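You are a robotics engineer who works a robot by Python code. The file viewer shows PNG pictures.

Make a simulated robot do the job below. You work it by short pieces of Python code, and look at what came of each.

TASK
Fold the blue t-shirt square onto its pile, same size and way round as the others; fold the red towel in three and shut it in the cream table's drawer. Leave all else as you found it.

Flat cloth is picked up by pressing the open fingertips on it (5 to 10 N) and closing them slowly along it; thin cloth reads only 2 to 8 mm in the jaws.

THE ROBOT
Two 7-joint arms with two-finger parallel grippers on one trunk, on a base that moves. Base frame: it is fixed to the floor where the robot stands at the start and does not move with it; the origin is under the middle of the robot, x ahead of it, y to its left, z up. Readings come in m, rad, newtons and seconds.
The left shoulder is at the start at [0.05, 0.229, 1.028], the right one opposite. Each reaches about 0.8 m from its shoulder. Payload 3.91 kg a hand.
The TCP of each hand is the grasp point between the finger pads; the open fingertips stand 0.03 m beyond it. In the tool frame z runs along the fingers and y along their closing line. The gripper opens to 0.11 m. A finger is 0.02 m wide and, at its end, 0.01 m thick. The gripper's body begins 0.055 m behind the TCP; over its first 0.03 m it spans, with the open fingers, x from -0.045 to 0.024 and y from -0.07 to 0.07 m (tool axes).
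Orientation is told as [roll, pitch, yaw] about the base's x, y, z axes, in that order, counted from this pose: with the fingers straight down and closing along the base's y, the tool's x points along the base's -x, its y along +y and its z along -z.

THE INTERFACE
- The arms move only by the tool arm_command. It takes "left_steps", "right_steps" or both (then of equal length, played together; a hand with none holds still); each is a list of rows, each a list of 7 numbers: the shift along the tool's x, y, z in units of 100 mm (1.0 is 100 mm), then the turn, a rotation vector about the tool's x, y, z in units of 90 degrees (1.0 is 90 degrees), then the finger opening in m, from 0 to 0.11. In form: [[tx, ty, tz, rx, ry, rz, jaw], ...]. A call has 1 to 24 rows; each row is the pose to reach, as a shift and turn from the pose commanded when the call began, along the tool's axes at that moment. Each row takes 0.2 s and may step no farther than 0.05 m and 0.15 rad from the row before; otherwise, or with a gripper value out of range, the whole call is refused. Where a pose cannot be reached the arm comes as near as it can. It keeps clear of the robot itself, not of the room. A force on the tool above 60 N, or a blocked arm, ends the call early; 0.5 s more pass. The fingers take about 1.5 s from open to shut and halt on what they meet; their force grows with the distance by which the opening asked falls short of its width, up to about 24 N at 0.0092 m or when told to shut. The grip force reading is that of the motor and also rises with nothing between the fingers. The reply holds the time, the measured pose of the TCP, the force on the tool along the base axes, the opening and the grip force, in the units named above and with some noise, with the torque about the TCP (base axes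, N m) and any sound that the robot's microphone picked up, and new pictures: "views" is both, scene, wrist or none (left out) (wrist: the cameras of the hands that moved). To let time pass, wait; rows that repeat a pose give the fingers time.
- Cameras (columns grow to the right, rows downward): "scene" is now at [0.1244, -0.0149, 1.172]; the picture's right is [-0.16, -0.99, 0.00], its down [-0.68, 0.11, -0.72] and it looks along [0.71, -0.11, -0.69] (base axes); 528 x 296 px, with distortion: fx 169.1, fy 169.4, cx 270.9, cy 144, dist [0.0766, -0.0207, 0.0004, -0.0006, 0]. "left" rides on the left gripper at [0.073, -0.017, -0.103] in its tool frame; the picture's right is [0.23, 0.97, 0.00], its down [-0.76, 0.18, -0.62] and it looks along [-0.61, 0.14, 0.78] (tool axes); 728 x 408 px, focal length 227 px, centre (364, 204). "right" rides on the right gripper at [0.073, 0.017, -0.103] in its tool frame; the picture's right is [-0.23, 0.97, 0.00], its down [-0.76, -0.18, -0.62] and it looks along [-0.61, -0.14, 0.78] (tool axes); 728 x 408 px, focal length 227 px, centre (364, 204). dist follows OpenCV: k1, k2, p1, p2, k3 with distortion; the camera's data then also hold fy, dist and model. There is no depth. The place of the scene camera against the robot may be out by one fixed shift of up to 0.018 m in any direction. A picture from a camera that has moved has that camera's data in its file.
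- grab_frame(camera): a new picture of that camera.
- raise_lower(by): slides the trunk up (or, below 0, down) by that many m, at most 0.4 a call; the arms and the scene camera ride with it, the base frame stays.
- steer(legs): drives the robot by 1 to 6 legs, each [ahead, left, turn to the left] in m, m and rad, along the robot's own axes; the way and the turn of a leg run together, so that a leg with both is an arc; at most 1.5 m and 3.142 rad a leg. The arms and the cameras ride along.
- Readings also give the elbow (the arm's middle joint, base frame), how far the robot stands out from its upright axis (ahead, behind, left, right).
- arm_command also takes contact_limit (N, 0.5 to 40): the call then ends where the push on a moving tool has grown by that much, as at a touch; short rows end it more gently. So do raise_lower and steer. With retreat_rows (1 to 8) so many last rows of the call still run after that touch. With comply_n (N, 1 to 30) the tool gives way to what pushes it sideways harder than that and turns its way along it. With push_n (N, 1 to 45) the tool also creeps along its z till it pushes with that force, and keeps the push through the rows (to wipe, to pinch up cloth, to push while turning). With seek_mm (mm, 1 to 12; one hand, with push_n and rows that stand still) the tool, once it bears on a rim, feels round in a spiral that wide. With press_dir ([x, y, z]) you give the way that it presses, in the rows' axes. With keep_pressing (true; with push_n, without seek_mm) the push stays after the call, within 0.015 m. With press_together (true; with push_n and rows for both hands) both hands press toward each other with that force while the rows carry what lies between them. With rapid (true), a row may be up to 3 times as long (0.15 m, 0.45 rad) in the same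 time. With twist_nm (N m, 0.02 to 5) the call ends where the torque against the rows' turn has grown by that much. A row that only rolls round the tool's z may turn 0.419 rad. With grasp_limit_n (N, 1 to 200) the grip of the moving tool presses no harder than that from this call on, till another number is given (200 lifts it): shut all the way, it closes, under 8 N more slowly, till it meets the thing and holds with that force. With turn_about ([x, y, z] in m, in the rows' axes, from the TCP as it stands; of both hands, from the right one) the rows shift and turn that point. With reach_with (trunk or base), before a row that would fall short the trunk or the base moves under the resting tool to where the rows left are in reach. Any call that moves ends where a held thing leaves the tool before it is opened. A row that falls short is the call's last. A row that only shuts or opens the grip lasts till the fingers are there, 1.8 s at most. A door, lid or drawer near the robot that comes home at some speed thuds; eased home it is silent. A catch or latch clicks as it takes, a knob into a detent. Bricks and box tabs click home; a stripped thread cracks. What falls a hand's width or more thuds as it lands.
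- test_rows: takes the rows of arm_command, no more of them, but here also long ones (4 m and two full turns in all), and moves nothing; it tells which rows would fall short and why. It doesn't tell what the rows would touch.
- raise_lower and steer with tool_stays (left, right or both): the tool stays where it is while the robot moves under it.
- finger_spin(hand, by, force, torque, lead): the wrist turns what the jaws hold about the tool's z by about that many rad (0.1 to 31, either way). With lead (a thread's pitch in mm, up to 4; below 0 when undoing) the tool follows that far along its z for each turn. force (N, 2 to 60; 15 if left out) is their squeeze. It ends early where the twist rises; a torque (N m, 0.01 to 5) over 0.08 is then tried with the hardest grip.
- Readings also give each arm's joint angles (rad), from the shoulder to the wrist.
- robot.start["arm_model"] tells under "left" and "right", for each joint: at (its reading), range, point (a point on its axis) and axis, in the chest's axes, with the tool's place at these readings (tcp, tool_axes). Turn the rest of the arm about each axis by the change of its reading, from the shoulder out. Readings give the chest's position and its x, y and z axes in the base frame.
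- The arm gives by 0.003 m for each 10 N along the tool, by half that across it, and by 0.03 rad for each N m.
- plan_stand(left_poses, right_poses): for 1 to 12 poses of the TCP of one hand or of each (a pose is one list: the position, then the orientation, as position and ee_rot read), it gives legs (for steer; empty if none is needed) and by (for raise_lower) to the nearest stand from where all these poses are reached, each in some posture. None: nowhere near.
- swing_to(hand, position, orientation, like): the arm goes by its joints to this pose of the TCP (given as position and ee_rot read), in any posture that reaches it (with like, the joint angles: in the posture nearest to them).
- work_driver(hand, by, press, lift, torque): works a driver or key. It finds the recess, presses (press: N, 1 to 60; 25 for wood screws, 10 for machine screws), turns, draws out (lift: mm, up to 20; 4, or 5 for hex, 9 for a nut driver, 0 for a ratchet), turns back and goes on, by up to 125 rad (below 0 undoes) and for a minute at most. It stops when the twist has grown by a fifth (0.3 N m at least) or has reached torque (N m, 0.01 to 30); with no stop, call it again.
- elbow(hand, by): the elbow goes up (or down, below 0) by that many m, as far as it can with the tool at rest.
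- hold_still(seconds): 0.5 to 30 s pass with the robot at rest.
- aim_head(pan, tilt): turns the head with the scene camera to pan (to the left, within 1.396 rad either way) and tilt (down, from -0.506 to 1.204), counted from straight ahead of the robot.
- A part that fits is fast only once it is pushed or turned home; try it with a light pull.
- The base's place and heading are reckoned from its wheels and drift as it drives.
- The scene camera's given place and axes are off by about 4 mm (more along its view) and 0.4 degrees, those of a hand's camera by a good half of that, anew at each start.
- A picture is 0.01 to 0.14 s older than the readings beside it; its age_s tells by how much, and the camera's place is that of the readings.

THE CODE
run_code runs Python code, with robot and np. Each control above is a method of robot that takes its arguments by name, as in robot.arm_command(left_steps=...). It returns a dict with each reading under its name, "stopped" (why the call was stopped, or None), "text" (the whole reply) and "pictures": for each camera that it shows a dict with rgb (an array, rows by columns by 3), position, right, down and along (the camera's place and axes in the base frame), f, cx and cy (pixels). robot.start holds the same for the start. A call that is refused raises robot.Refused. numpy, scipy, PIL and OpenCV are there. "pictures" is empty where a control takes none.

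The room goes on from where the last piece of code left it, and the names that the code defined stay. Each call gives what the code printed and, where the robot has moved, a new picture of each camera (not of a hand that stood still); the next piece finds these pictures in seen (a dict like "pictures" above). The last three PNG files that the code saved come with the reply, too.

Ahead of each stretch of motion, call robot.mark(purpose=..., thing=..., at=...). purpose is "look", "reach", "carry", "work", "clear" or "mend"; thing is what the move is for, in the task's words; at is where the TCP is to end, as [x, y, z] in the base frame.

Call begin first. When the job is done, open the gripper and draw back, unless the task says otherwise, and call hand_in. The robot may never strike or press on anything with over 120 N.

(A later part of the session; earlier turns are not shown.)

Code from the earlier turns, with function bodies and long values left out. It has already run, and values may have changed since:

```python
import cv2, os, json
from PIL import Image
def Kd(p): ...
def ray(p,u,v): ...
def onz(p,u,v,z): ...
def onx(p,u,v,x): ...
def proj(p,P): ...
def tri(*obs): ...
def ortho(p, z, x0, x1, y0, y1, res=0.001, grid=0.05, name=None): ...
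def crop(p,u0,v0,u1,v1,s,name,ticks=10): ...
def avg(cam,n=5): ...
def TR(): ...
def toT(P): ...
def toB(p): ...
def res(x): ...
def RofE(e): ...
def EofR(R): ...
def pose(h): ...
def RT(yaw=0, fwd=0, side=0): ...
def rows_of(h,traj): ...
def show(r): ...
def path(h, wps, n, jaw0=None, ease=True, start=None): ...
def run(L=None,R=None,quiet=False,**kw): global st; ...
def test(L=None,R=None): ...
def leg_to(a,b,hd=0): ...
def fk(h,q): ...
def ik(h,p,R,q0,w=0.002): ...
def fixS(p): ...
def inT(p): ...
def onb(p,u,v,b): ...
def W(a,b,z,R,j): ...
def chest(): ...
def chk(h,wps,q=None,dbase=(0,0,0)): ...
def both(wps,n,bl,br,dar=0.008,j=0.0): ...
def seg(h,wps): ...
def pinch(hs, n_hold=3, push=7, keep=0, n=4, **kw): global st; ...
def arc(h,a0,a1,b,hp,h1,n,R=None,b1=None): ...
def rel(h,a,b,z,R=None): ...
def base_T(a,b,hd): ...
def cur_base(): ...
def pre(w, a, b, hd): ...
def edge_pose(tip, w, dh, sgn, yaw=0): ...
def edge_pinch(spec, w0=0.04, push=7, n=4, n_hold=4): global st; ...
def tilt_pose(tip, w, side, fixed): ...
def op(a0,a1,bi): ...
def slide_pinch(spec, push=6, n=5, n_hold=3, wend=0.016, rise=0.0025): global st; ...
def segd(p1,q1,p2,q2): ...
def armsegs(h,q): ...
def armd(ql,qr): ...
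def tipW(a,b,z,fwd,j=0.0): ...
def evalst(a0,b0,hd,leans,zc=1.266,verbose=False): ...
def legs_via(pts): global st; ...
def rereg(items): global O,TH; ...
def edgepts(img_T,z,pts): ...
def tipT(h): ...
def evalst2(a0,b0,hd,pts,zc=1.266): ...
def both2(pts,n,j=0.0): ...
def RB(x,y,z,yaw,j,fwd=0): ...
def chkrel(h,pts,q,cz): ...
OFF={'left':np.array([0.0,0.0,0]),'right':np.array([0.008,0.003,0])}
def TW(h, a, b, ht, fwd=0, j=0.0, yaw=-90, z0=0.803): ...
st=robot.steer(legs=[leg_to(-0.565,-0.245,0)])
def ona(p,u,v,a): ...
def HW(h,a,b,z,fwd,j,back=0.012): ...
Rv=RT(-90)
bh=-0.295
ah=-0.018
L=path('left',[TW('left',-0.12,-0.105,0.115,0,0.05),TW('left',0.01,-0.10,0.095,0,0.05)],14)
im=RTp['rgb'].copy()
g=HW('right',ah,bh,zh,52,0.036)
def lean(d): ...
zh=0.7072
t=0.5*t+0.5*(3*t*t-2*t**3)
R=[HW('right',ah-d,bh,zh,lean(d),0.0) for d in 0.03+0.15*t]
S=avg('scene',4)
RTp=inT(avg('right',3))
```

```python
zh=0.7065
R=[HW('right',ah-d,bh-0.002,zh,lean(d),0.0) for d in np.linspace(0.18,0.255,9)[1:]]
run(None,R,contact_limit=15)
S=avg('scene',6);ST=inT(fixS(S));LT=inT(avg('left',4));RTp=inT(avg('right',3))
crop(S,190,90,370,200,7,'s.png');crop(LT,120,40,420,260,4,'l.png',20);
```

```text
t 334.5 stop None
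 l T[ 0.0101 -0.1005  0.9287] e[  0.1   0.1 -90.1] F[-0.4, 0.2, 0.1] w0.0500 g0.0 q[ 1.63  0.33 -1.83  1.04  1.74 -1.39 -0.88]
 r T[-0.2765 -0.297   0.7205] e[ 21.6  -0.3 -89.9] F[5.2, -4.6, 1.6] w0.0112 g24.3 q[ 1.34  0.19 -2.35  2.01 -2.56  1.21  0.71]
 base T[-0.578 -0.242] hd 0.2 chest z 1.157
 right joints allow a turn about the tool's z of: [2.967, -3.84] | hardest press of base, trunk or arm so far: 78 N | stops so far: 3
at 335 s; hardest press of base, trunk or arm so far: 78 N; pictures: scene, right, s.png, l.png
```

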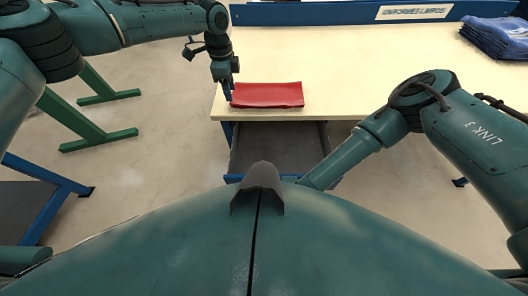

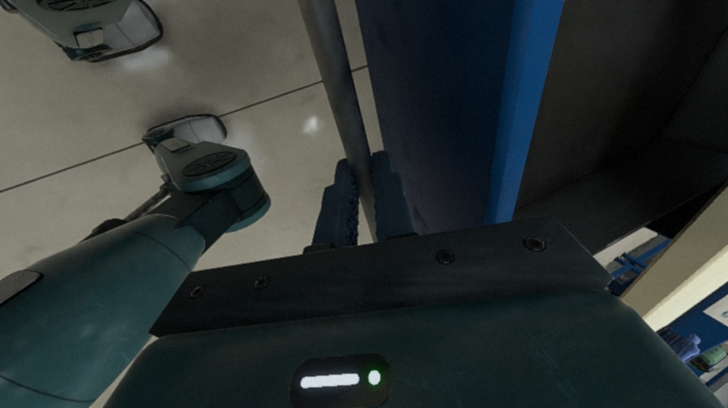

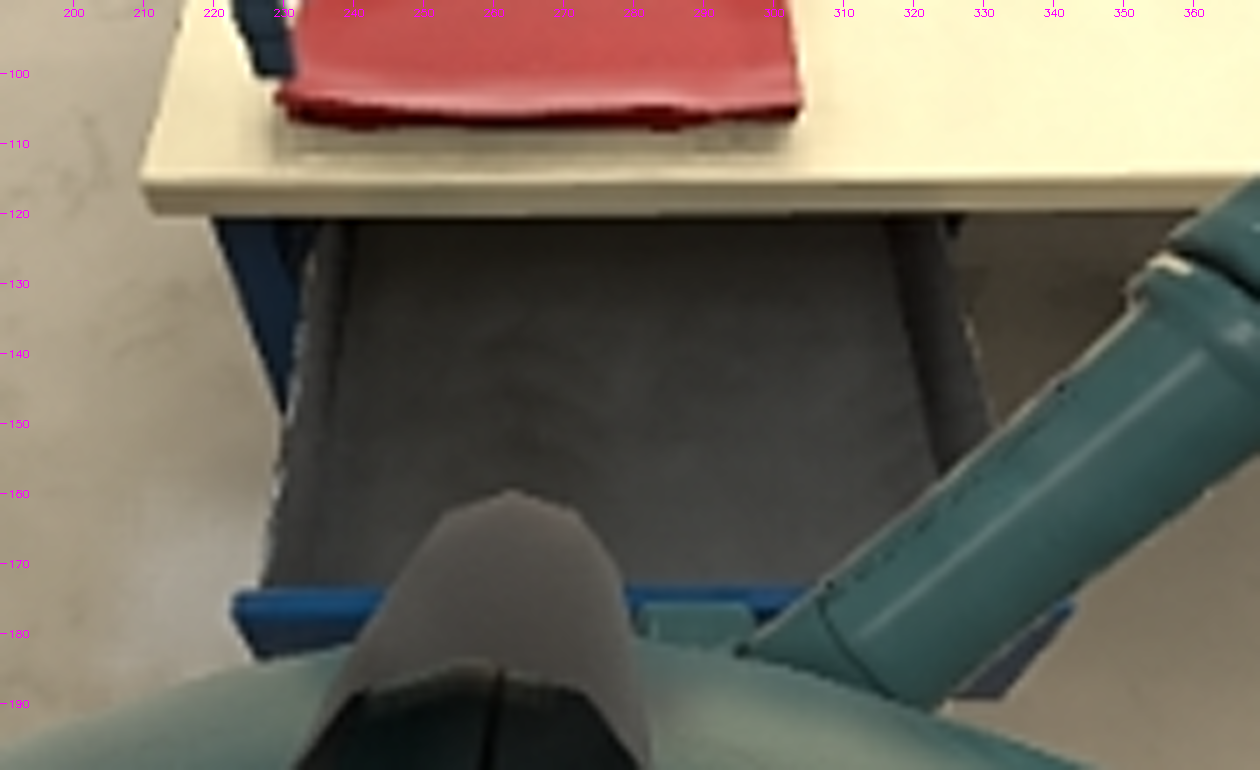

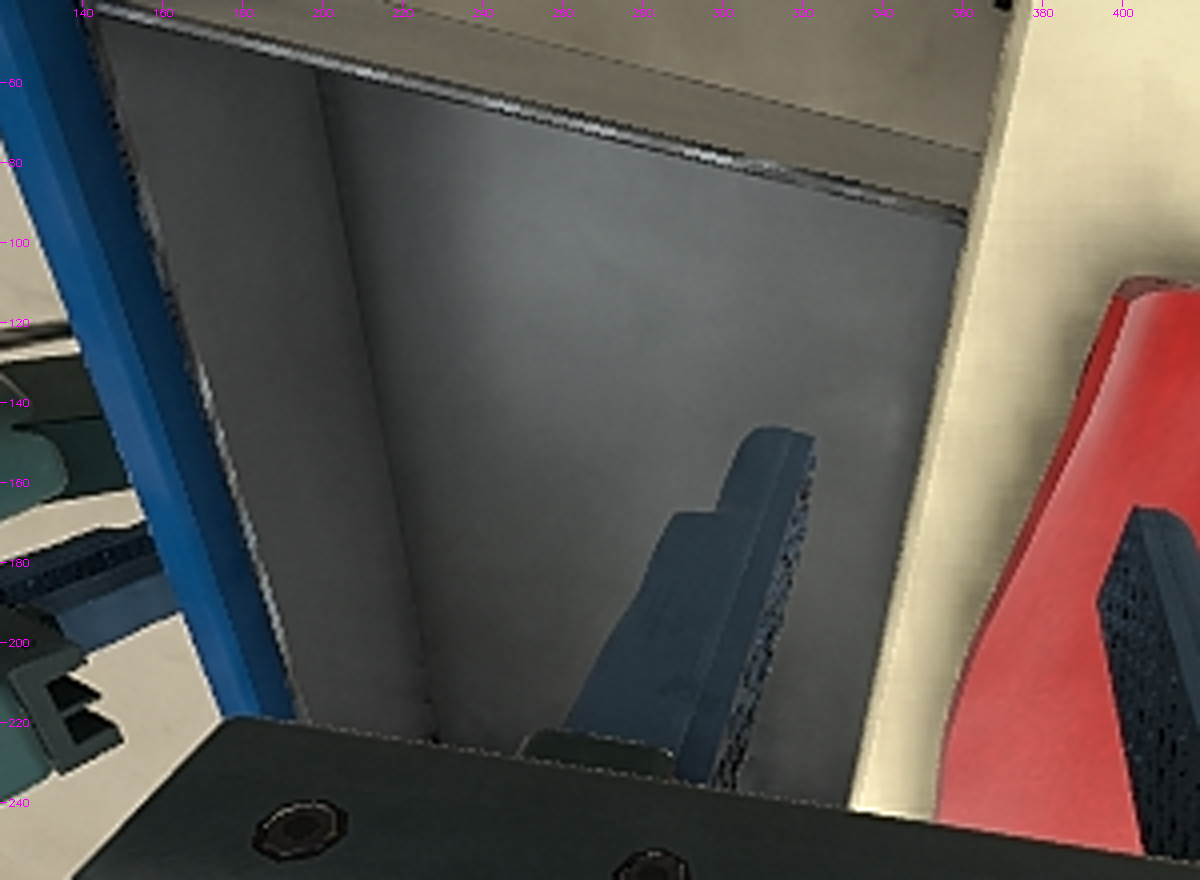

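```python
def plane(p,a,b):
    o,r1=ray(p,*a);_,r2=ray(p,*b);n=np.cross(r1,r2);n/=np.linalg.norm(n);return n,n@o
def line_a(pl1,pl2,a):
    A=np.array([pl1[0],pl2[0],[1,0,0]]);return np.linalg.solve(A,[pl1[1],pl2[1],a])
def onb(p,u,v,b):
    o,r=ray(p,u,v);return o+r*(b-o[1])/r[1]
print('left rim',[line_a(plane(LT,(150,43),(360,93.5)),plane(ST,(233.5,125),(227,170)),a).round(3) for a in(-0.2,0)])
print('panel top-left corner by scene on a=-0.241',ona(ST,222.8,177,-0.241).round(3),'back edge z',[onz(ST,223.3,174,z).round(3) for z in(0.76,0.77)], 'right',ona(ST,342.5,177,-0.241).round(3))
for z in(0.745,0.755,0.765):
    print(z,'front inner rim',onz(LT,142,47,z).round(3),onz(LT,196,218,z).round(3),'panel outer top',onz(LT,120,72,z+0.01).round(3),onz(LT,174,218,z+.01).round(3),'Lrim',onz(LT,250,67,z).round(3),onz(ST,230,149,z).round(3),'Rrim',onz(ST,329,140,z).round(3))
for z in(0.65,0.66,0.67):
    print(z,'floor/front',onz(LT,199,57,z).round(3),onz(LT,229,225,z).round(3),'floor/left',onz(ST,240,123,z).round(3),onz(ST,236.5,150,z).round(3),'floor/right',onz(ST,316.5,122,z).round(3),onz(ST,323.5,155,z).round(3))
Image.fromarray(np.hstack([ortho(LT,0.815,-0.03,0.22,-0.3,-0.02,0.0005,0.01),ortho(ST,0.803,-0.03,0.22,-0.42,-0.02,0.0005,0.05)])).save('o.png')
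```

```text
left rim [array([-0.2 , -0.09,  0.75]), array([ 0.   , -0.088,  0.752])]
panel top-left corner by scene on a=-0.241 [-0.241 -0.083  0.759] back edge z [array([-0.231, -0.083,  0.76 ]), array([-0.235, -0.086,  0.77 ])] right [-0.241 -0.481  0.759]
0.745 front inner rim [-0.228 -0.097  0.745] [-0.227 -0.342  0.745] panel outer top [-0.251 -0.124  0.755] [-0.254 -0.339  0.755] Lrim [-0.12  -0.091  0.745] [-0.12  -0.088  0.745] Rrim [-0.079 -0.474  0.745]
0.755 front inner rim [-0.221 -0.095  0.755] [-0.219 -0.331  0.755] panel outer top [-0.243 -0.121  0.765] [-0.245 -0.328  0.765] Lrim [-0.116 -0.088  0.755] [-0.127 -0.09   0.755] Rrim [-0.086 -0.469  0.755]
0.765 front inner rim [-0.213 -0.092  0.765] [-0.211 -0.32   0.765] panel outer top [-0.234 -0.117  0.775] [-0.236 -0.317  0.775] Lrim [-0.112 -0.086  0.765] [-0.134 -0.093  0.765] Rrim [-0.093 -0.465  0.765]
0.65 floor/front [-0.227 -0.115  0.65 ] [-0.23  -0.453  0.65 ] floor/left [ 0.098 -0.089  0.65 ] [-0.063 -0.09   0.65 ] floor/right [ 0.104 -0.474  0.65 ] [-0.09  -0.474  0.65 ]
0.66 floor/front [-0.221 -0.113  0.66 ] [-0.224 -0.442  0.66 ] floor/left [ 0.089 -0.092  0.66 ] [-0.07  -0.092  0.66 ] floor/right [ 0.095 -0.471  0.66 ] [-0.096 -0.471  0.66 ]
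0.67 floor/front [-0.216 -0.111  0.67 ] [-0.218 -0.43   0.67 ] floor/left [ 0.08  -0.094  0.67 ] [-0.076 -0.095  0.67 ] floor/right [ 0.086 -0.467  0.67 ] [-0.102 -0.467  0.67 ]
at 335 s; hardest press of base, trunk or arm so far: 78 N; pictures: o.png
```

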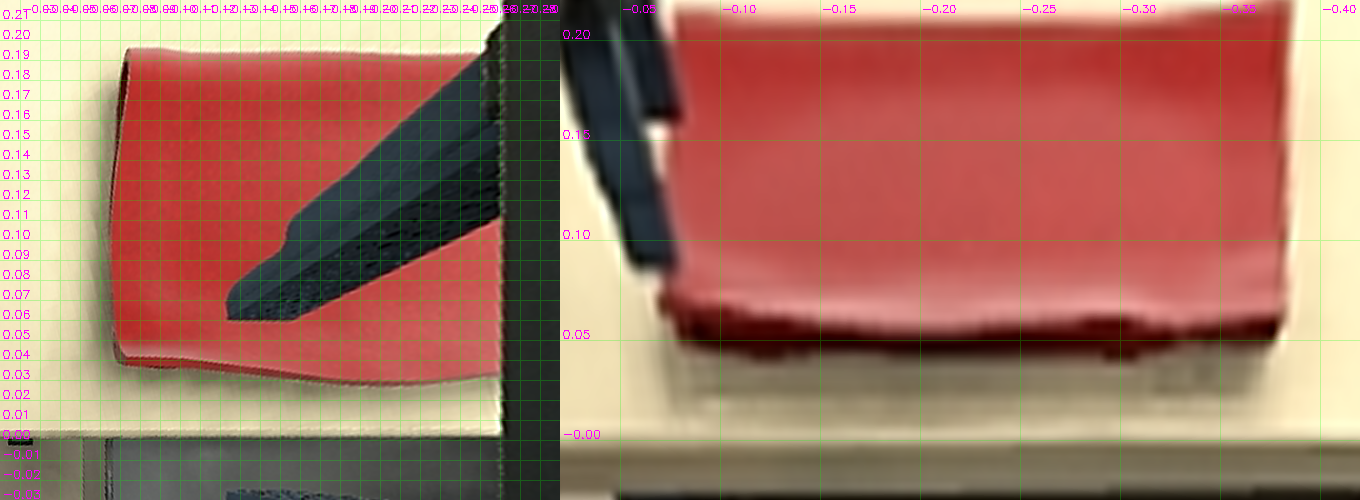

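```python
dopen=0.255;w0=0.05;dh=0.007
tips={'left':np.array([0.077,-0.125,0.810]),'right':np.array([0.073,-0.330,0.810])}
p0,R0=pose('right')
hov={h:edge_pose(tips[h]+OFF[h]+[0,0,0.04],w0,dh,1,-90) for h in tips}
R=[(p0,R0,0.034)]
robot.mark(purpose='clear',thing='drawer',at=[float(x) for x in p0-0.05*R0[:,2]])
run(None,R,quiet=True)
R=path('right',[(p0-0.04*R0[:,2],R0,0.036),W(-0.27,-0.305,0.83,RT(-90,14),0.042),W(-0.10,-0.325,0.895,RT(-90,8),w0),(hov['right'][0],hov['right'][1],w0)],17)
L=path('left',[(hov['left'][0],hov['left'][1],w0)],17)
test(L,R)
robot.mark(purpose='reach',thing='red towel',at=[float(x) for x in hov['right'][0]])
run(L,R)
S=avg('scene',4);ST=inT(fixS(S));LT=inT(avg('left',3));RTp=inT(avg('right',3))
Image.fromarray(np.hstack([ortho(LT,0.815,-0.03,0.17,-0.26,-0.04,0.0004,0.01),ortho(RTp,0.815,-0.03,0.17,-0.44,-0.22,0.0004,0.01)])).save('o.png')
```

```text
every row is in reach
t 341.1 stop None
 l T[ 0.0482 -0.125   0.8767] e[  7.    0.2 -90. ] F[-0.5, 0.0, 0.4] w0.0500 g0.0 q[ 1.52  0.19 -1.84  0.83  1.64 -1.23 -0.92]
 r T[ 0.0504 -0.3291  0.8746] e[  7.4  -0.3 -90.1] F[0.1, 0.4, -0.2] w0.0493 g0.0 q[ 1.54  0.12 -1.94  0.79 -1.41  1.19 -0.9 ]
 base T[-0.578 -0.242] hd 0.2 chest z 1.157
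 left joints allow a turn about the tool's z of: [2.094, -3.84] | right joints allow a turn about the tool's z of: [4.014, -2.094] | hardest press of base, trunk or arm so far: 78 N | stops so far: 3
at 341 s; hardest press of base, trunk or arm so far: 78 N; pictures: scene, right, left, o.png
```

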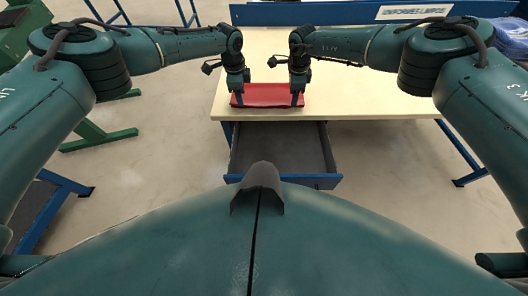

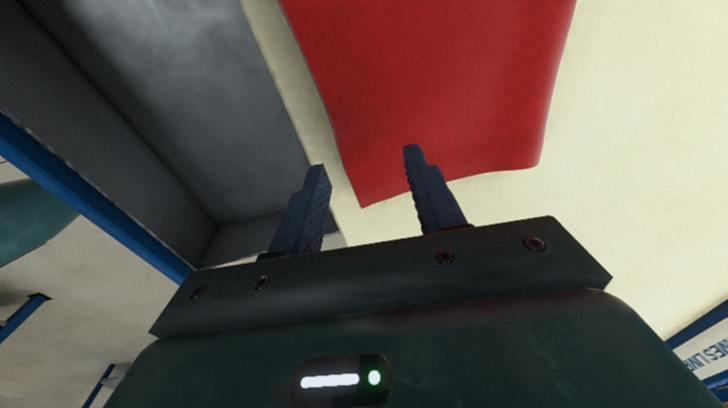

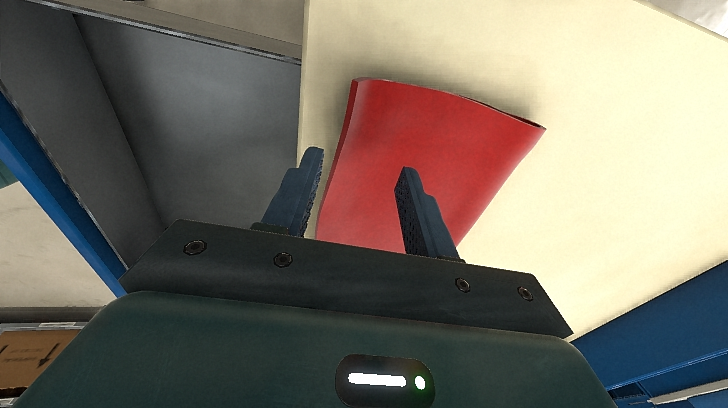

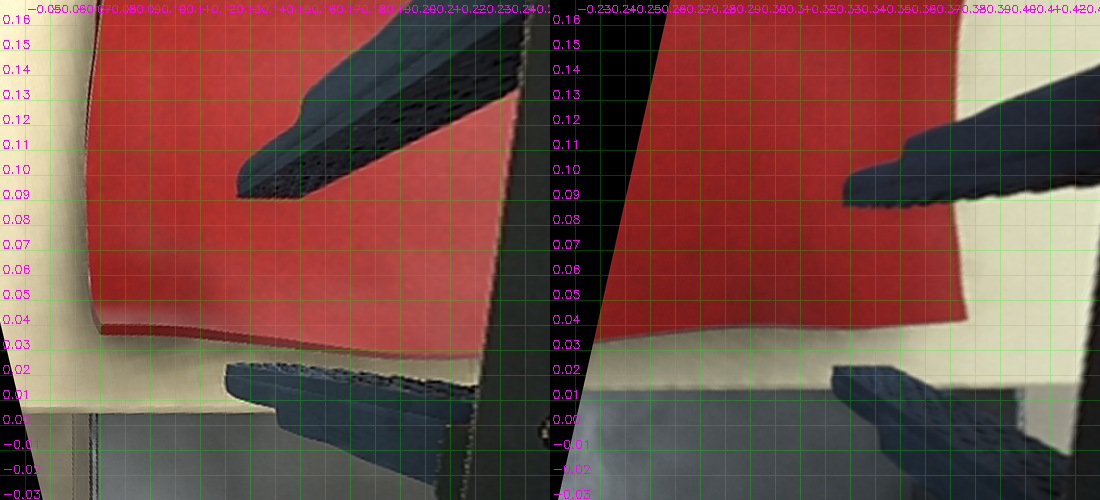

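```python
tips={'left':np.array([0.0755,-0.125,0.810]),'right':np.array([0.071,-0.330,0.810])}
tr={}
for h in tips:
    p,R=edge_pose(tips[h]+OFF[h]+[0,0,0.005],w0,dh,1,-90);tr[h]=path(h,[(p,R,w0)],4)
run(tr['left'],tr['right'])
robot.mark(purpose='work',thing='red towel',at=[float(x) for x in toB([0.06,-0.125,0.836])])
edge_pinch({'left':(dh,1,-90),'right':(dh,1,-90)},w0=w0,push=7,n=6,n_hold=4)
S=avg('scene',3);LT=inT(avg('left',2));RTp=inT(avg('right',2))
Image.fromarray(np.hstack([cv2.resize(np.ascontiguousarray(P['rgb'][50:250,260:480]),None,fx=3,fy=3,interpolation=cv2.INTER_CUBIC) for P in(LT,RTp)])).save('o.png')
crop(S,200,60,340,130,8,'s.png');
```

```text
t 342.4 stop None
 l T[ 0.0469 -0.1243  0.8411] e[  7.5  -0.3 -89.9] F[-0.2, -0.1, 0.2] w0.0500 g0.1 q[ 1.45  0.18 -1.84  0.8   1.61 -1.17 -0.93]
 r T[ 0.0528 -0.3299  0.8414] e[  7.3   0.1 -90.1] F[0.2, 0.0, -0.3] w0.0493 g0.1 q[ 1.47  0.09 -1.94  0.7  -1.41  1.15 -0.95]
 base T[-0.578 -0.242] hd 0.2 chest z 1.157
 left joints allow a turn about the tool's z of: [2.094, -3.84] | right joints allow a turn about the tool's z of: [4.014, -1.92] | hardest press of base, trunk or arm so far: 78 N | stops so far: 3
t 345.5 stop None
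 l T[ 0.0595 -0.1266  0.8363] e[ 23.5  -0.5 -89.8] F[-2.7, -1.5, 7.7] w0.0088 g24.3 q[ 1.46  0.27 -1.92  1.05  1.32 -0.92 -0.62]
 r T[ 0.0656 -0.3279  0.8358] e[ 23.    0.7 -89.8] F[-1.1, 3.0, 7.0] w0.0090 g17.4 q[ 1.52  0.18 -2.06  0.97 -1.66  0.86 -0.62]
 base T[-0.578 -0.242] hd 0.2 chest z 1.157
 left joints allow a turn about the tool's z of: [2.269, -3.665] | right joints allow a turn about the tool's z of: [3.665, -2.269] | hardest press of base, trunk or arm so far: 78 N | stops so far: 3
at 346 s; hardest press of base, trunk or arm so far: 78 N; pictures: scene, right, left, o.png, s.png
```

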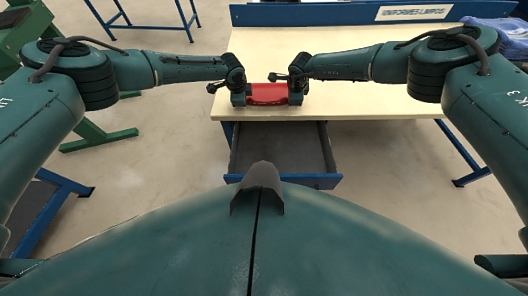

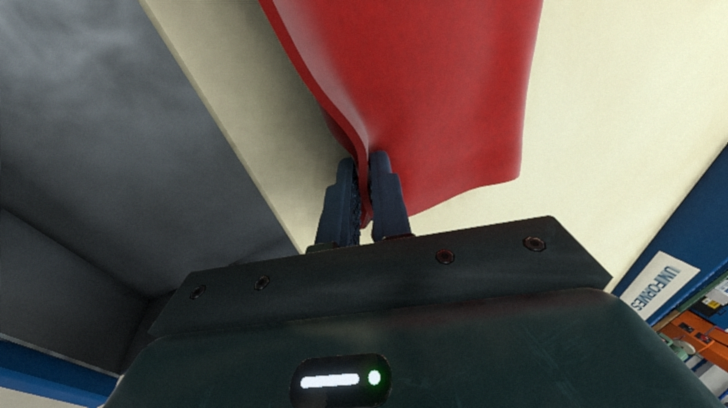

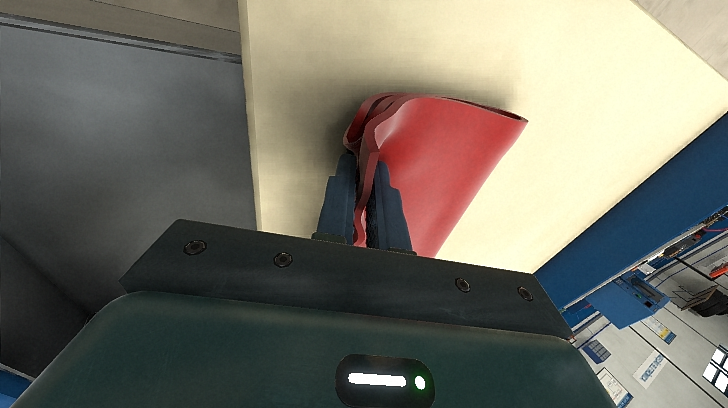

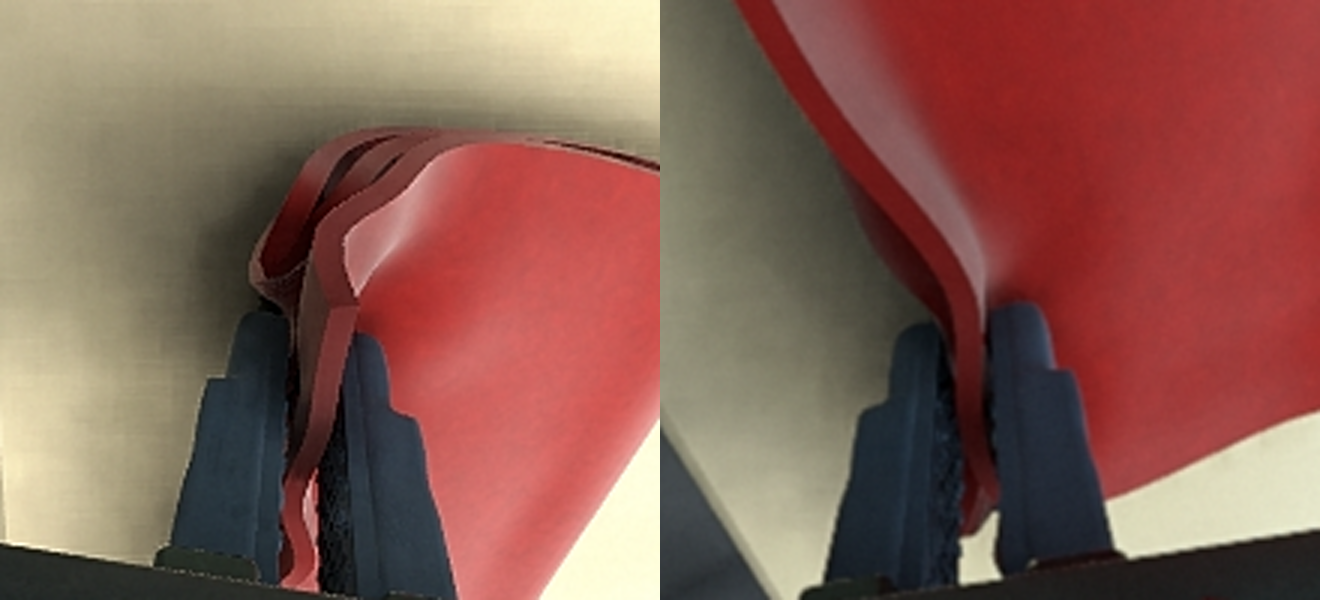

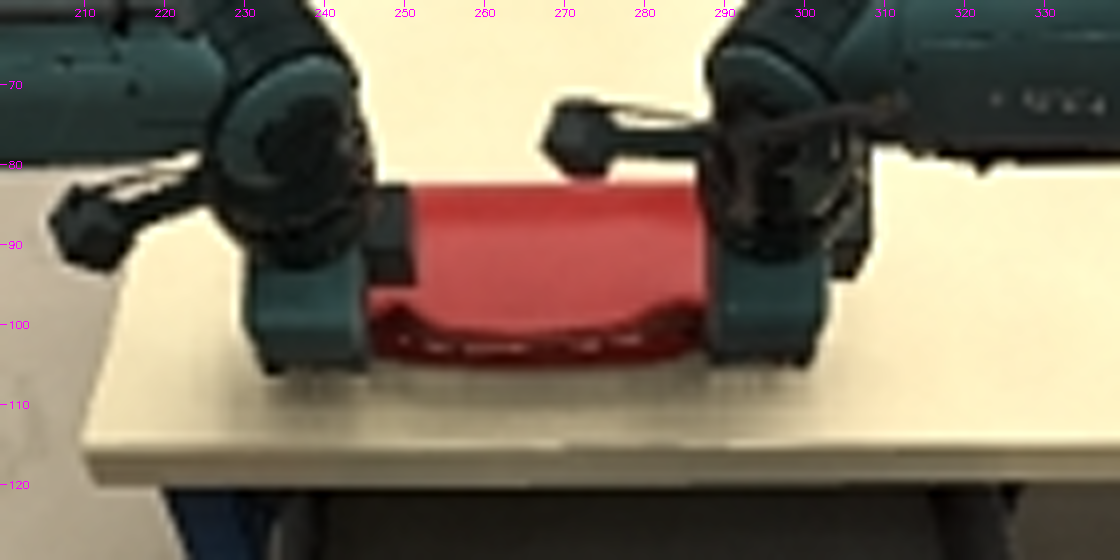

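```python
print(tipT('left'),tipT('right'))
tr={}
for h,b in(('left',-0.1265),('right',-0.328)):
    tr[h]=path(h,[TW(h,0.066,b,0.05,20),TW(h,0.045,b,0.105,18),TW(h,0.005,b-0.012,0.145,18),TW(h,-0.045,b-0.045,0.135,18),TW(h,-0.055,b-0.054,0.075,18)],20)
test(tr['left'],tr['right'])
robot.mark(purpose='carry',thing='red towel',at=[float(x) for x in TW('left',-0.145,-0.18,-0.118)[0]])
run(tr['left'],tr['right'])
S=avg('scene',4);ST=inT(fixS(S));LT=inT(avg('left',3));RTp=inT(avg('right',3))
crop(S,190,70,370,200,6,'s.png');
```

```text
[ 0.07147071 -0.12680221  0.80878749] [ 0.0772978  -0.32756137  0.80818186]
every row is in reach
t 350.0 stop None
 l T[-0.0636 -0.1789  0.902 ] e[ 17.8   0.2 -90.2] F[-0.7, -2.2, 0.3] w0.0071 g20.3 q[ 1.65  0.36 -1.91  1.63  1.31 -1.17 -0.23]
 r T[-0.0539 -0.3823  0.9023] e[ 17.9  -0.5 -90.3] F[0.6, 1.8, -0.3] w0.0073 g13.8 q[ 1.78  0.55 -2.09  1.71 -1.76  1.03 -0.33]
 base T[-0.578 -0.242] hd 0.2 chest z 1.157
 left joints allow a turn about the tool's z of: [2.793, -3.316] | right joints allow a turn about the tool's z of: [3.316, -2.618] | hardest press of base, trunk or arm so far: 78 N | stops so far: 3
at 350 s; hardest press of base, trunk or arm so far: 78 N; pictures: scene, right, left, s.png
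```

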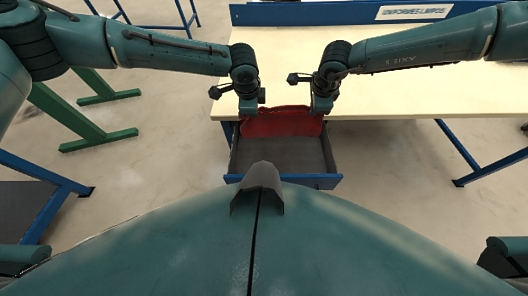

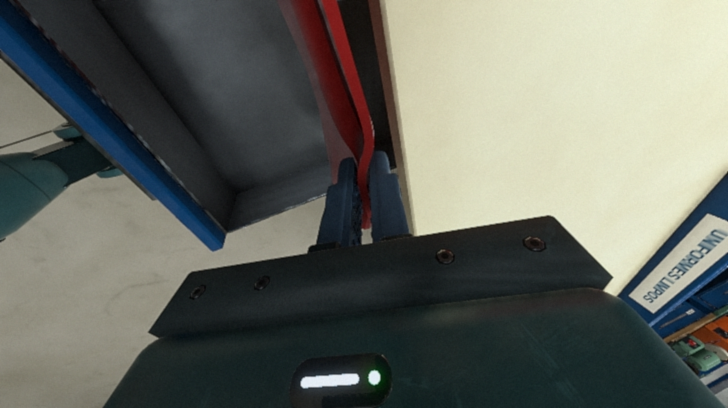

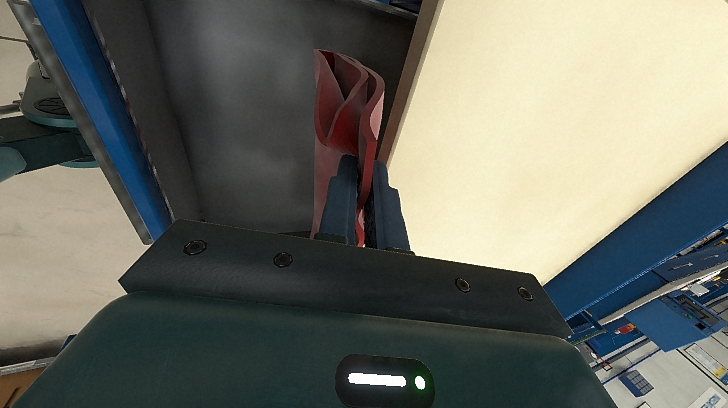

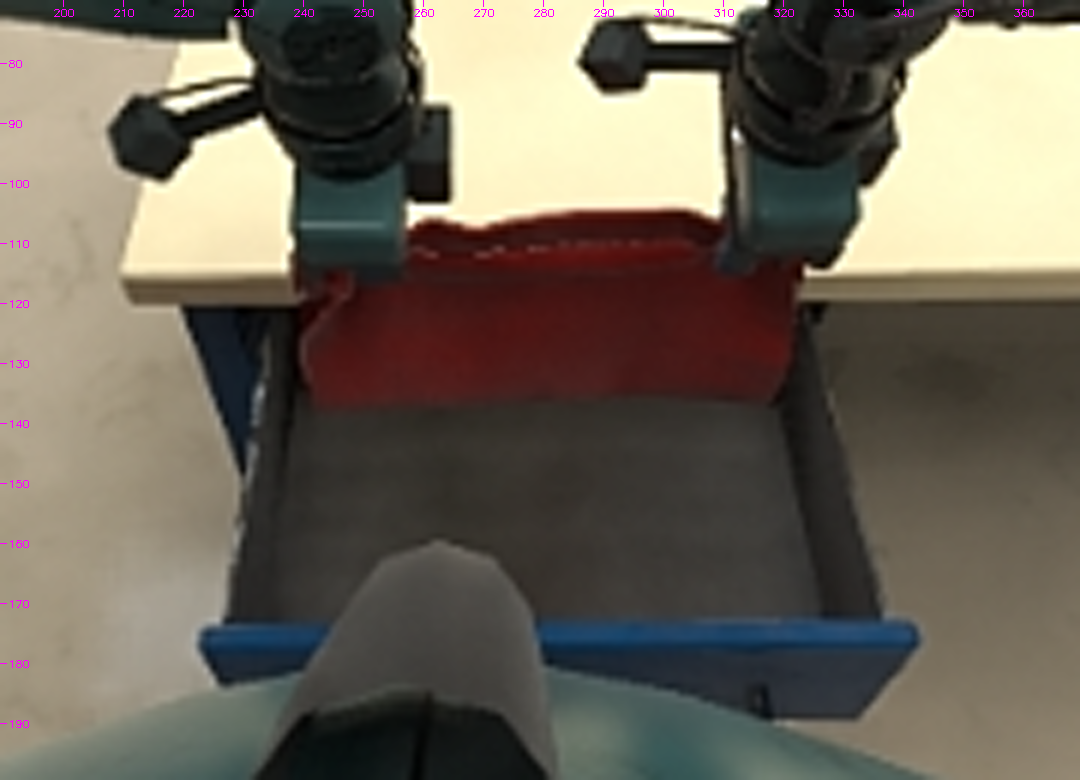

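```python
ZF=0.655
print([onz(ST,u,v,0.752).round(3) for u,v in((242.5,137),(318.5,135.5))])
tr={}
for h,b in(('left',-0.181),('right',-0.381)):
    tr[h]=path(h,[TW(h,-0.038,b,0.175,23,z0=ZF),TW(h,-0.032,b,0.138,25,z0=ZF),TW(h,-0.046,b,0.117,24,z0=ZF),TW(h,-0.08,b,0.088,19,z0=ZF),TW(h,-0.115,b,0.056,12,z0=ZF),TW(h,-0.138,b,0.030,5,z0=ZF)],18)
test(tr['left'],tr['right'])
run(tr['left'],tr['right'])
S=avg('scene',4);ST=inT(fixS(S));LT=inT(avg('left',3));RTp=inT(avg('right',3))
crop(S,190,70,370,200,6,'s.png');
```

```text
[array([-0.068, -0.131,  0.752]), array([-0.061, -0.434,  0.752])]
every row is in reach
t 354.4 stop None
 l T[-0.1399 -0.1812  0.7153] e[  5.    0.3 -90.1] F[-0.6, 0.0, 0.2] w0.0070 g19.9 q[ 1.3   0.27 -2.05  1.45  1.24 -1.   -0.21]
 r T[-0.1308 -0.3817  0.715 ] e[  4.9  -0.2 -90. ] F[0.0, 0.4, -0.8] w0.0071 g12.6 q[ 1.38  0.47 -2.16  1.54 -1.87  0.88 -0.3 ]
 base T[-0.578 -0.242] hd 0.2 chest z 1.157
 left joints allow a turn about the tool's z of: [2.793, -4.014] | right joints allow a turn about the tool's z of: [3.491, -2.793] | hardest press of base, trunk or arm so far: 78 N | stops so far: 3
at 354 s; hardest press of base, trunk or arm so far: 78 N; pictures: scene, right, left, s.png
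```

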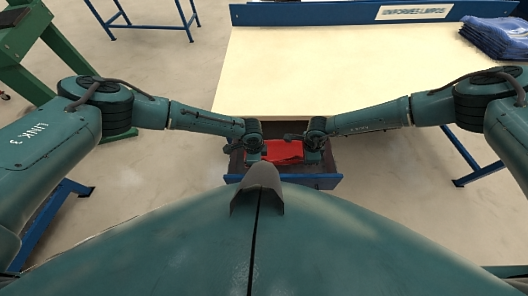

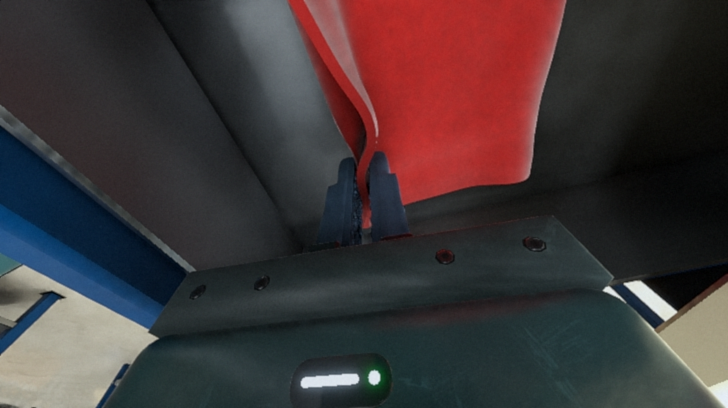

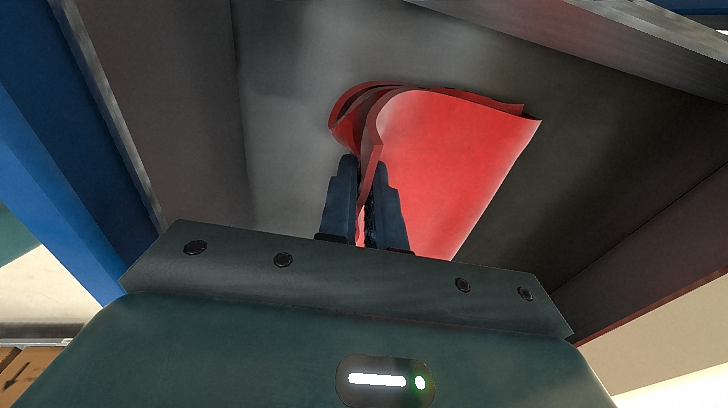

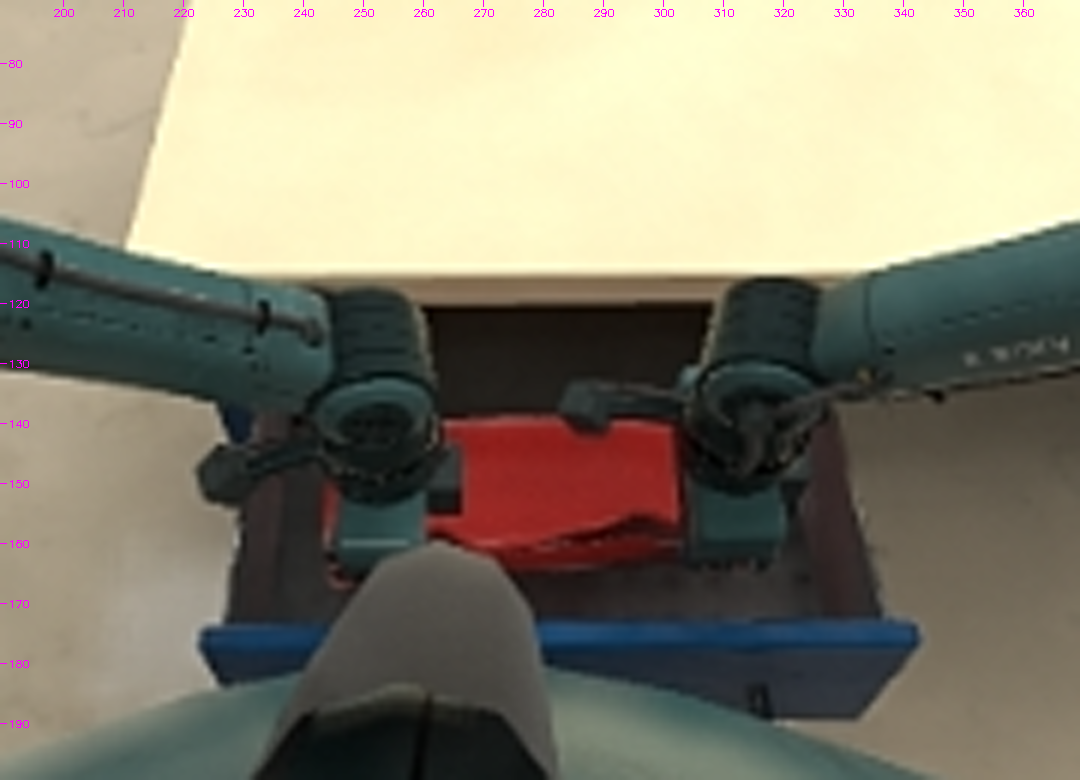

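```python
tr={}
for h,b in(('left',-0.181),('right',-0.381)):
    tr[h]=[TW(h,a,b,ht,f,j,z0=ZF) for a,ht,f,j in[(-0.141,0.031,4,0.018),(-0.147,0.034,3,0.030),(-0.152,0.037,2,0.038),(-0.159,0.039,1,0.038),(-0.167,0.041,0,0.038),(-0.173,0.046,0,0.038),(-0.174,0.062,0,0.038),(-0.172,0.09,0,0.038),(-0.17,0.125,0,0.038),(-0.17,0.15,0,0.038)]]
test(tr['left'],tr['right'])
robot.mark(purpose='clear',thing='red towel',at=[float(x) for x in tr['left'][-1][0]])
run(tr['left'],tr['right'])
S=avg('scene',4);ST=inT(fixS(S));LT=inT(avg('left',3));RTp=inT(avg('right',3))
Image.fromarray(np.hstack([ortho(p,0.668,-0.26,0.06,-0.5,-0.06,0.0009,0.05) for p in(LT,ST,RTp)])).save('o.png')
```

```text
every row is in reach
t 356.9 stop None
 l T[-0.1705 -0.1797  0.8353] e[  0.1  -0.2 -89.8] F[-0.2, 0.4, -0.4] w0.0381 g0.0 q[ 1.52  0.39 -1.93  1.77  1.44 -1.2  -0.17]
 r T[-0.1603 -0.3815  0.8356] e[  0.1   0.2 -89.9] F[-0.2, 0.1, -0.3] w0.0384 g0.0 q[ 1.64  0.6  -2.09  1.85 -1.66  1.09 -0.31]
 base T[-0.578 -0.242] hd 0.2 chest z 1.157
 left joints allow a turn about the tool's z of: [2.793, -3.142] | right joints allow a turn about the tool's z of: [3.316, -2.618] | hardest press of base, trunk or arm so far: 78 N | stops so far: 3
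at 357 s; hardest press of base, trunk or arm so far: 78 N; pictures: scene, right, left, o.png
```

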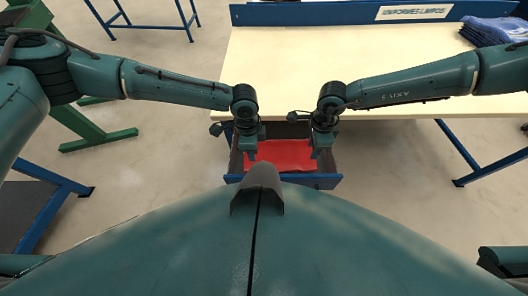

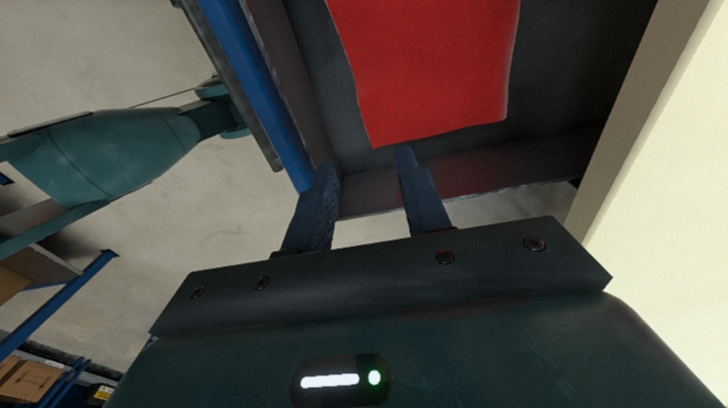

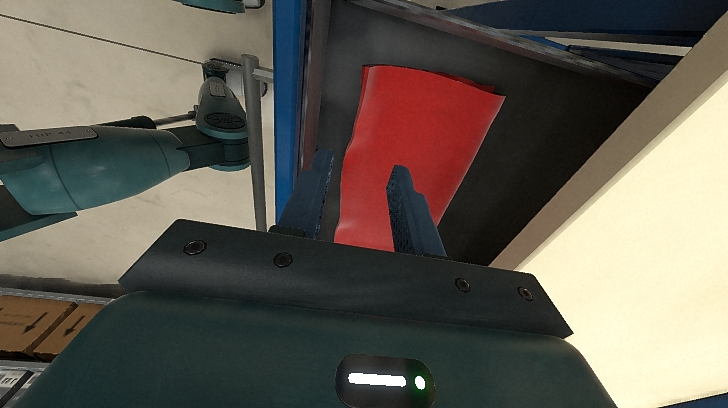

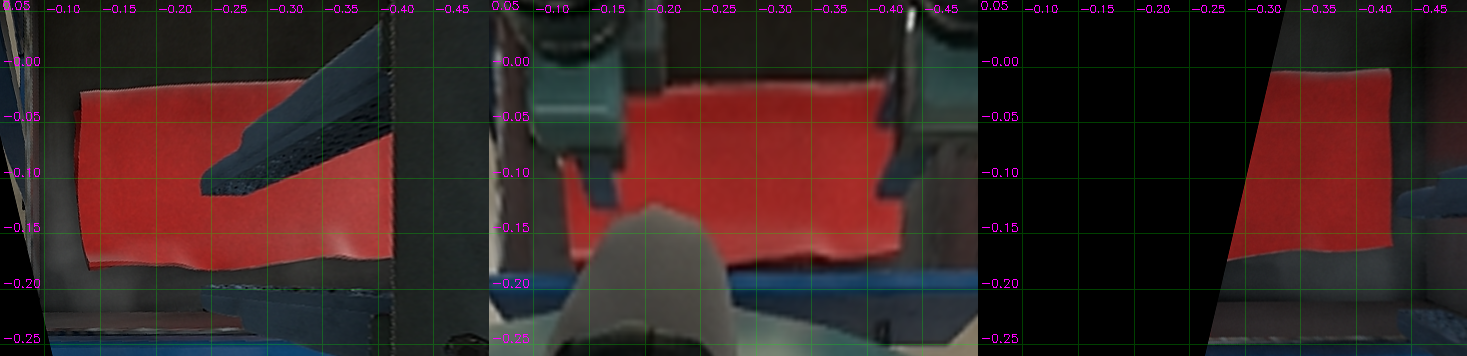

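```python
def onz_(p,u,v): return onz(p,u,v,0.708).round(3)
print('bar now',onz_(RTp,277,169),onz_(RTp,190,3),onz_(LT,251,58))
ab=-0.273;bh=-0.297;zh=0.7075
R=path('right',[TW('right',-0.245,-0.34,0.005,12,0.036),HW('right',ab,bh,zh,22,0.036,back=0.05)],10)
L=path('left',[W(-0.19,-0.12,0.92,Rv,0.045),W(-0.21,0.0,0.96,Rv,0.05)],10)
test(L,R)
robot.mark(purpose='reach',thing='drawer',at=[float(x) for x in HW('right',ab,bh,zh,22,0)[0]])
run(L,R)
S=avg('scene',4);ST=inT(fixS(S));RTp=inT(avg('right',3));LT=inT(avg('left',3))
im=RTp['rgb'].copy()
for b in np.arange(-0.41,-0.15,0.02):
    uv=proj(RTp,np.array([[ab,b,zh]]))[0]
    if np.isfinite(uv).all(): cv2.circle(im,(int(round(uv[0])),int(round(uv[1]))),1,(255,0,0),-1)
crop(im,240,0,520,260,3,'r.png',20);crop(S,190,90,370,200,6,'s.png');
```

```text
bar now [-0.272 -0.414  0.708] [-0.27  -0.266  0.708] [-0.277 -0.152  0.708]
every row is in reach
t 359.5 stop None
 l T[-0.2092 -0.      0.9596] e[ -0.4  -0.1 -89.9] F[-0.5, 0.0, 0.0] w0.0510 g0.0 q[ 1.81  1.06 -1.88  2.16  1.62 -1.42 -0.49]
 r T[-0.2919 -0.2964  0.7537] e[ 22.   -0.3 -90.3] F[0.5, 0.2, 0.0] w0.0354 g0.0 q[ 1.31  0.26 -2.25  2.13 -2.57  1.36  0.66]
 base T[-0.578 -0.242] hd 0.2 chest z 1.159
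 left joints allow a turn about the tool's z of: [2.443, -3.491] | right joints allow a turn about the tool's z of: [2.793, -4.014] | hardest press of base, trunk or arm so far: 78 N | stops so far: 3
at 360 s; hardest press of base, trunk or arm so far: 78 N; pictures: scene, right, left, r.png, s.png
```

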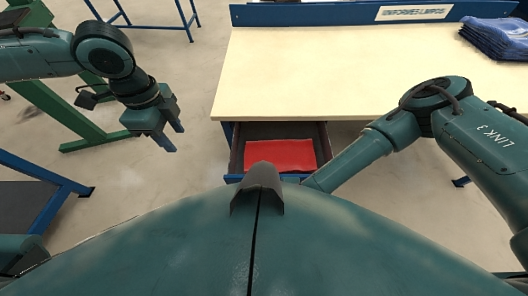

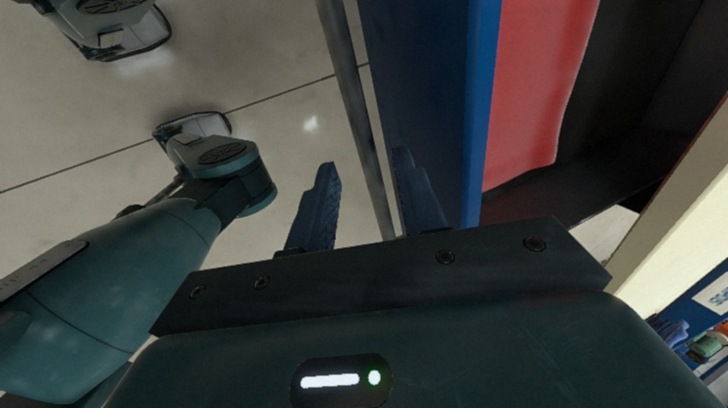

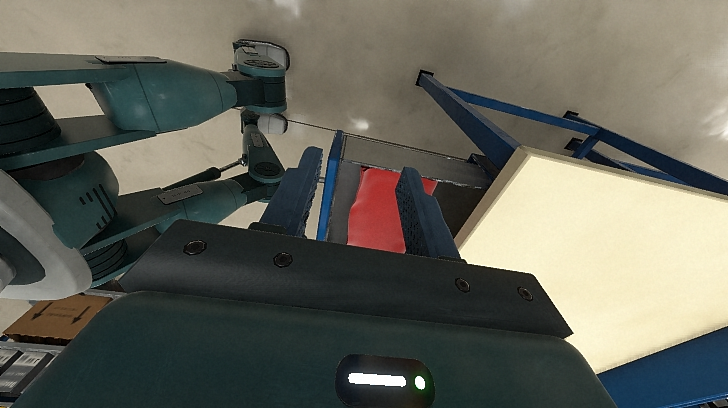

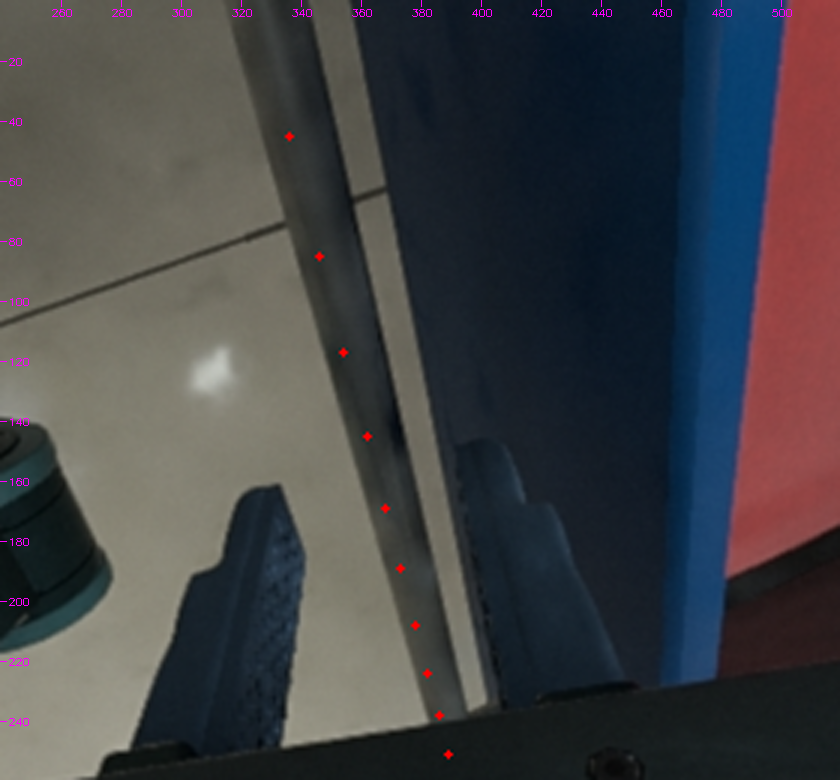

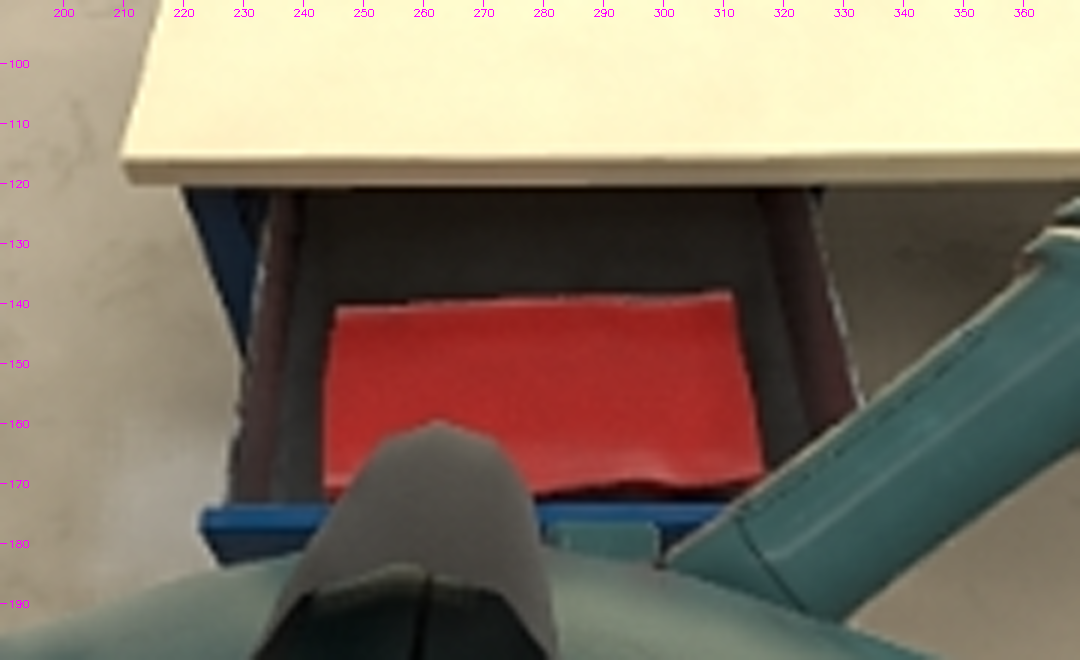

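```python
ab=-0.271;zh=0.707
g=HW('right',ab,bh,zh,22,0.036)
run(None,path('right',[g],4)+[(g[0],g[1],0.0)])
robot.mark(purpose='work',thing='drawer',at=[float(x) for x in HW('right',ah,bh,zh,52,0)[0]])
t=np.arange(1,18)/17;t=0.5*t+0.5*(3*t*t-2*t**3);d0=ah-ab
R=[HW('right',ah-d,bh+0.002*(1-d/d0),zh,min(lean(d)+0.4,52),0.0) for d in d0+(0.022-d0)*t]
test(None,R)
run(None,R)
if not st['stopped']:
    R=[HW('right',ah-d,bh+0.002,zh,52,0.0) for d in np.linspace(0.022,-0.014,10)[1:]]
    run(None,R,contact_limit=9)
S=avg('scene',4);ST=inT(fixS(S));RTp=inT(avg('right',3));LT=inT(avg('left',3))
crop(S,190,90,370,200,6,'s.png');
```

```text
t 361.4 stop None
 l T[-2.093e-01 -3.000e-04  9.597e-01] e[ -0.4  -0.1 -89.8] F[-0.4, 0.0, 0.2] w0.0510 g0.2 q[ 1.82  1.06 -1.88  2.16  1.62 -1.43 -0.49]
 r T[-0.2757 -0.2974  0.7175] e[ 22.    0.1 -89.8] F[-0.2, 0.8, -0.1] w0.0112 g23.6 q[ 1.27  0.25 -2.29  2.   -2.61  1.25  0.64]
 base T[-0.578 -0.242] hd 0.2 chest z 1.157
 right joints allow a turn about the tool's z of: [2.793, -3.84] | hardest press of base, trunk or arm so far: 78 N | stops so far: 3
every row is in reach
t 365.2 stop None
 l T[-2.094e-01 -5.000e-04  9.599e-01] e[ -0.4  -0.1 -89.9] F[-0.4, 0.4, -0.1] w0.0510 g0.1 q[ 1.84  1.06 -1.91  2.16  1.63 -1.42 -0.5 ]
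 r T[-0.0516 -0.2947  0.7136] e[ 51.3  -0.2 -89.9] F[-4.4, 0.4, -0.2] w0.0112 g24.4 q[ 1.37  0.04 -2.5   1.4  -2.84  1.01  0.82]
 base T[-0.578 -0.242] hd 0.2 chest z 1.157
 right joints allow a turn about the tool's z of: [2.094, -3.84] | hardest press of base, trunk or arm so far: 78 N | stops so far: 3
t 367.4 stop stopped in row 8 (right hand): the force on the tool changed by as much as was asked; the commanded pose now lies on the row's line, as far along as the tool got
 l T[-2.093e-01 -4.000e-04  9.598e-01] e[ -0.4  -0.1 -89.8] F[-0.6, 0.1, 0.1] w0.0510 g0.0 q[ 1.84  1.06 -1.91  2.16  1.63 -1.42 -0.5 ]
 r T[-0.0274 -0.2948  0.7133] e[ 52.2  -0.1 -89.9] F[-2.1, 0.0, 0.2] w0.0112 g24.5 q[ 1.34  0.04 -2.47  1.3  -2.85  0.96  0.76]
 base T[-0.578 -0.242] hd 0.2 chest z 1.157
 right joints allow a turn about the tool's z of: [2.269, -3.84] | heard: thud | hardest press of base, trunk or arm so far: 78 N | stops so far: 3 | stopped in row 8 (right hand): the force on the tool changed by as much as was asked; the commanded pose now lies on the row's line, as far along as the tool got
at 367 s; hardest press of base, trunk or arm so far: 78 N; pictures: scene, right, s.png
```

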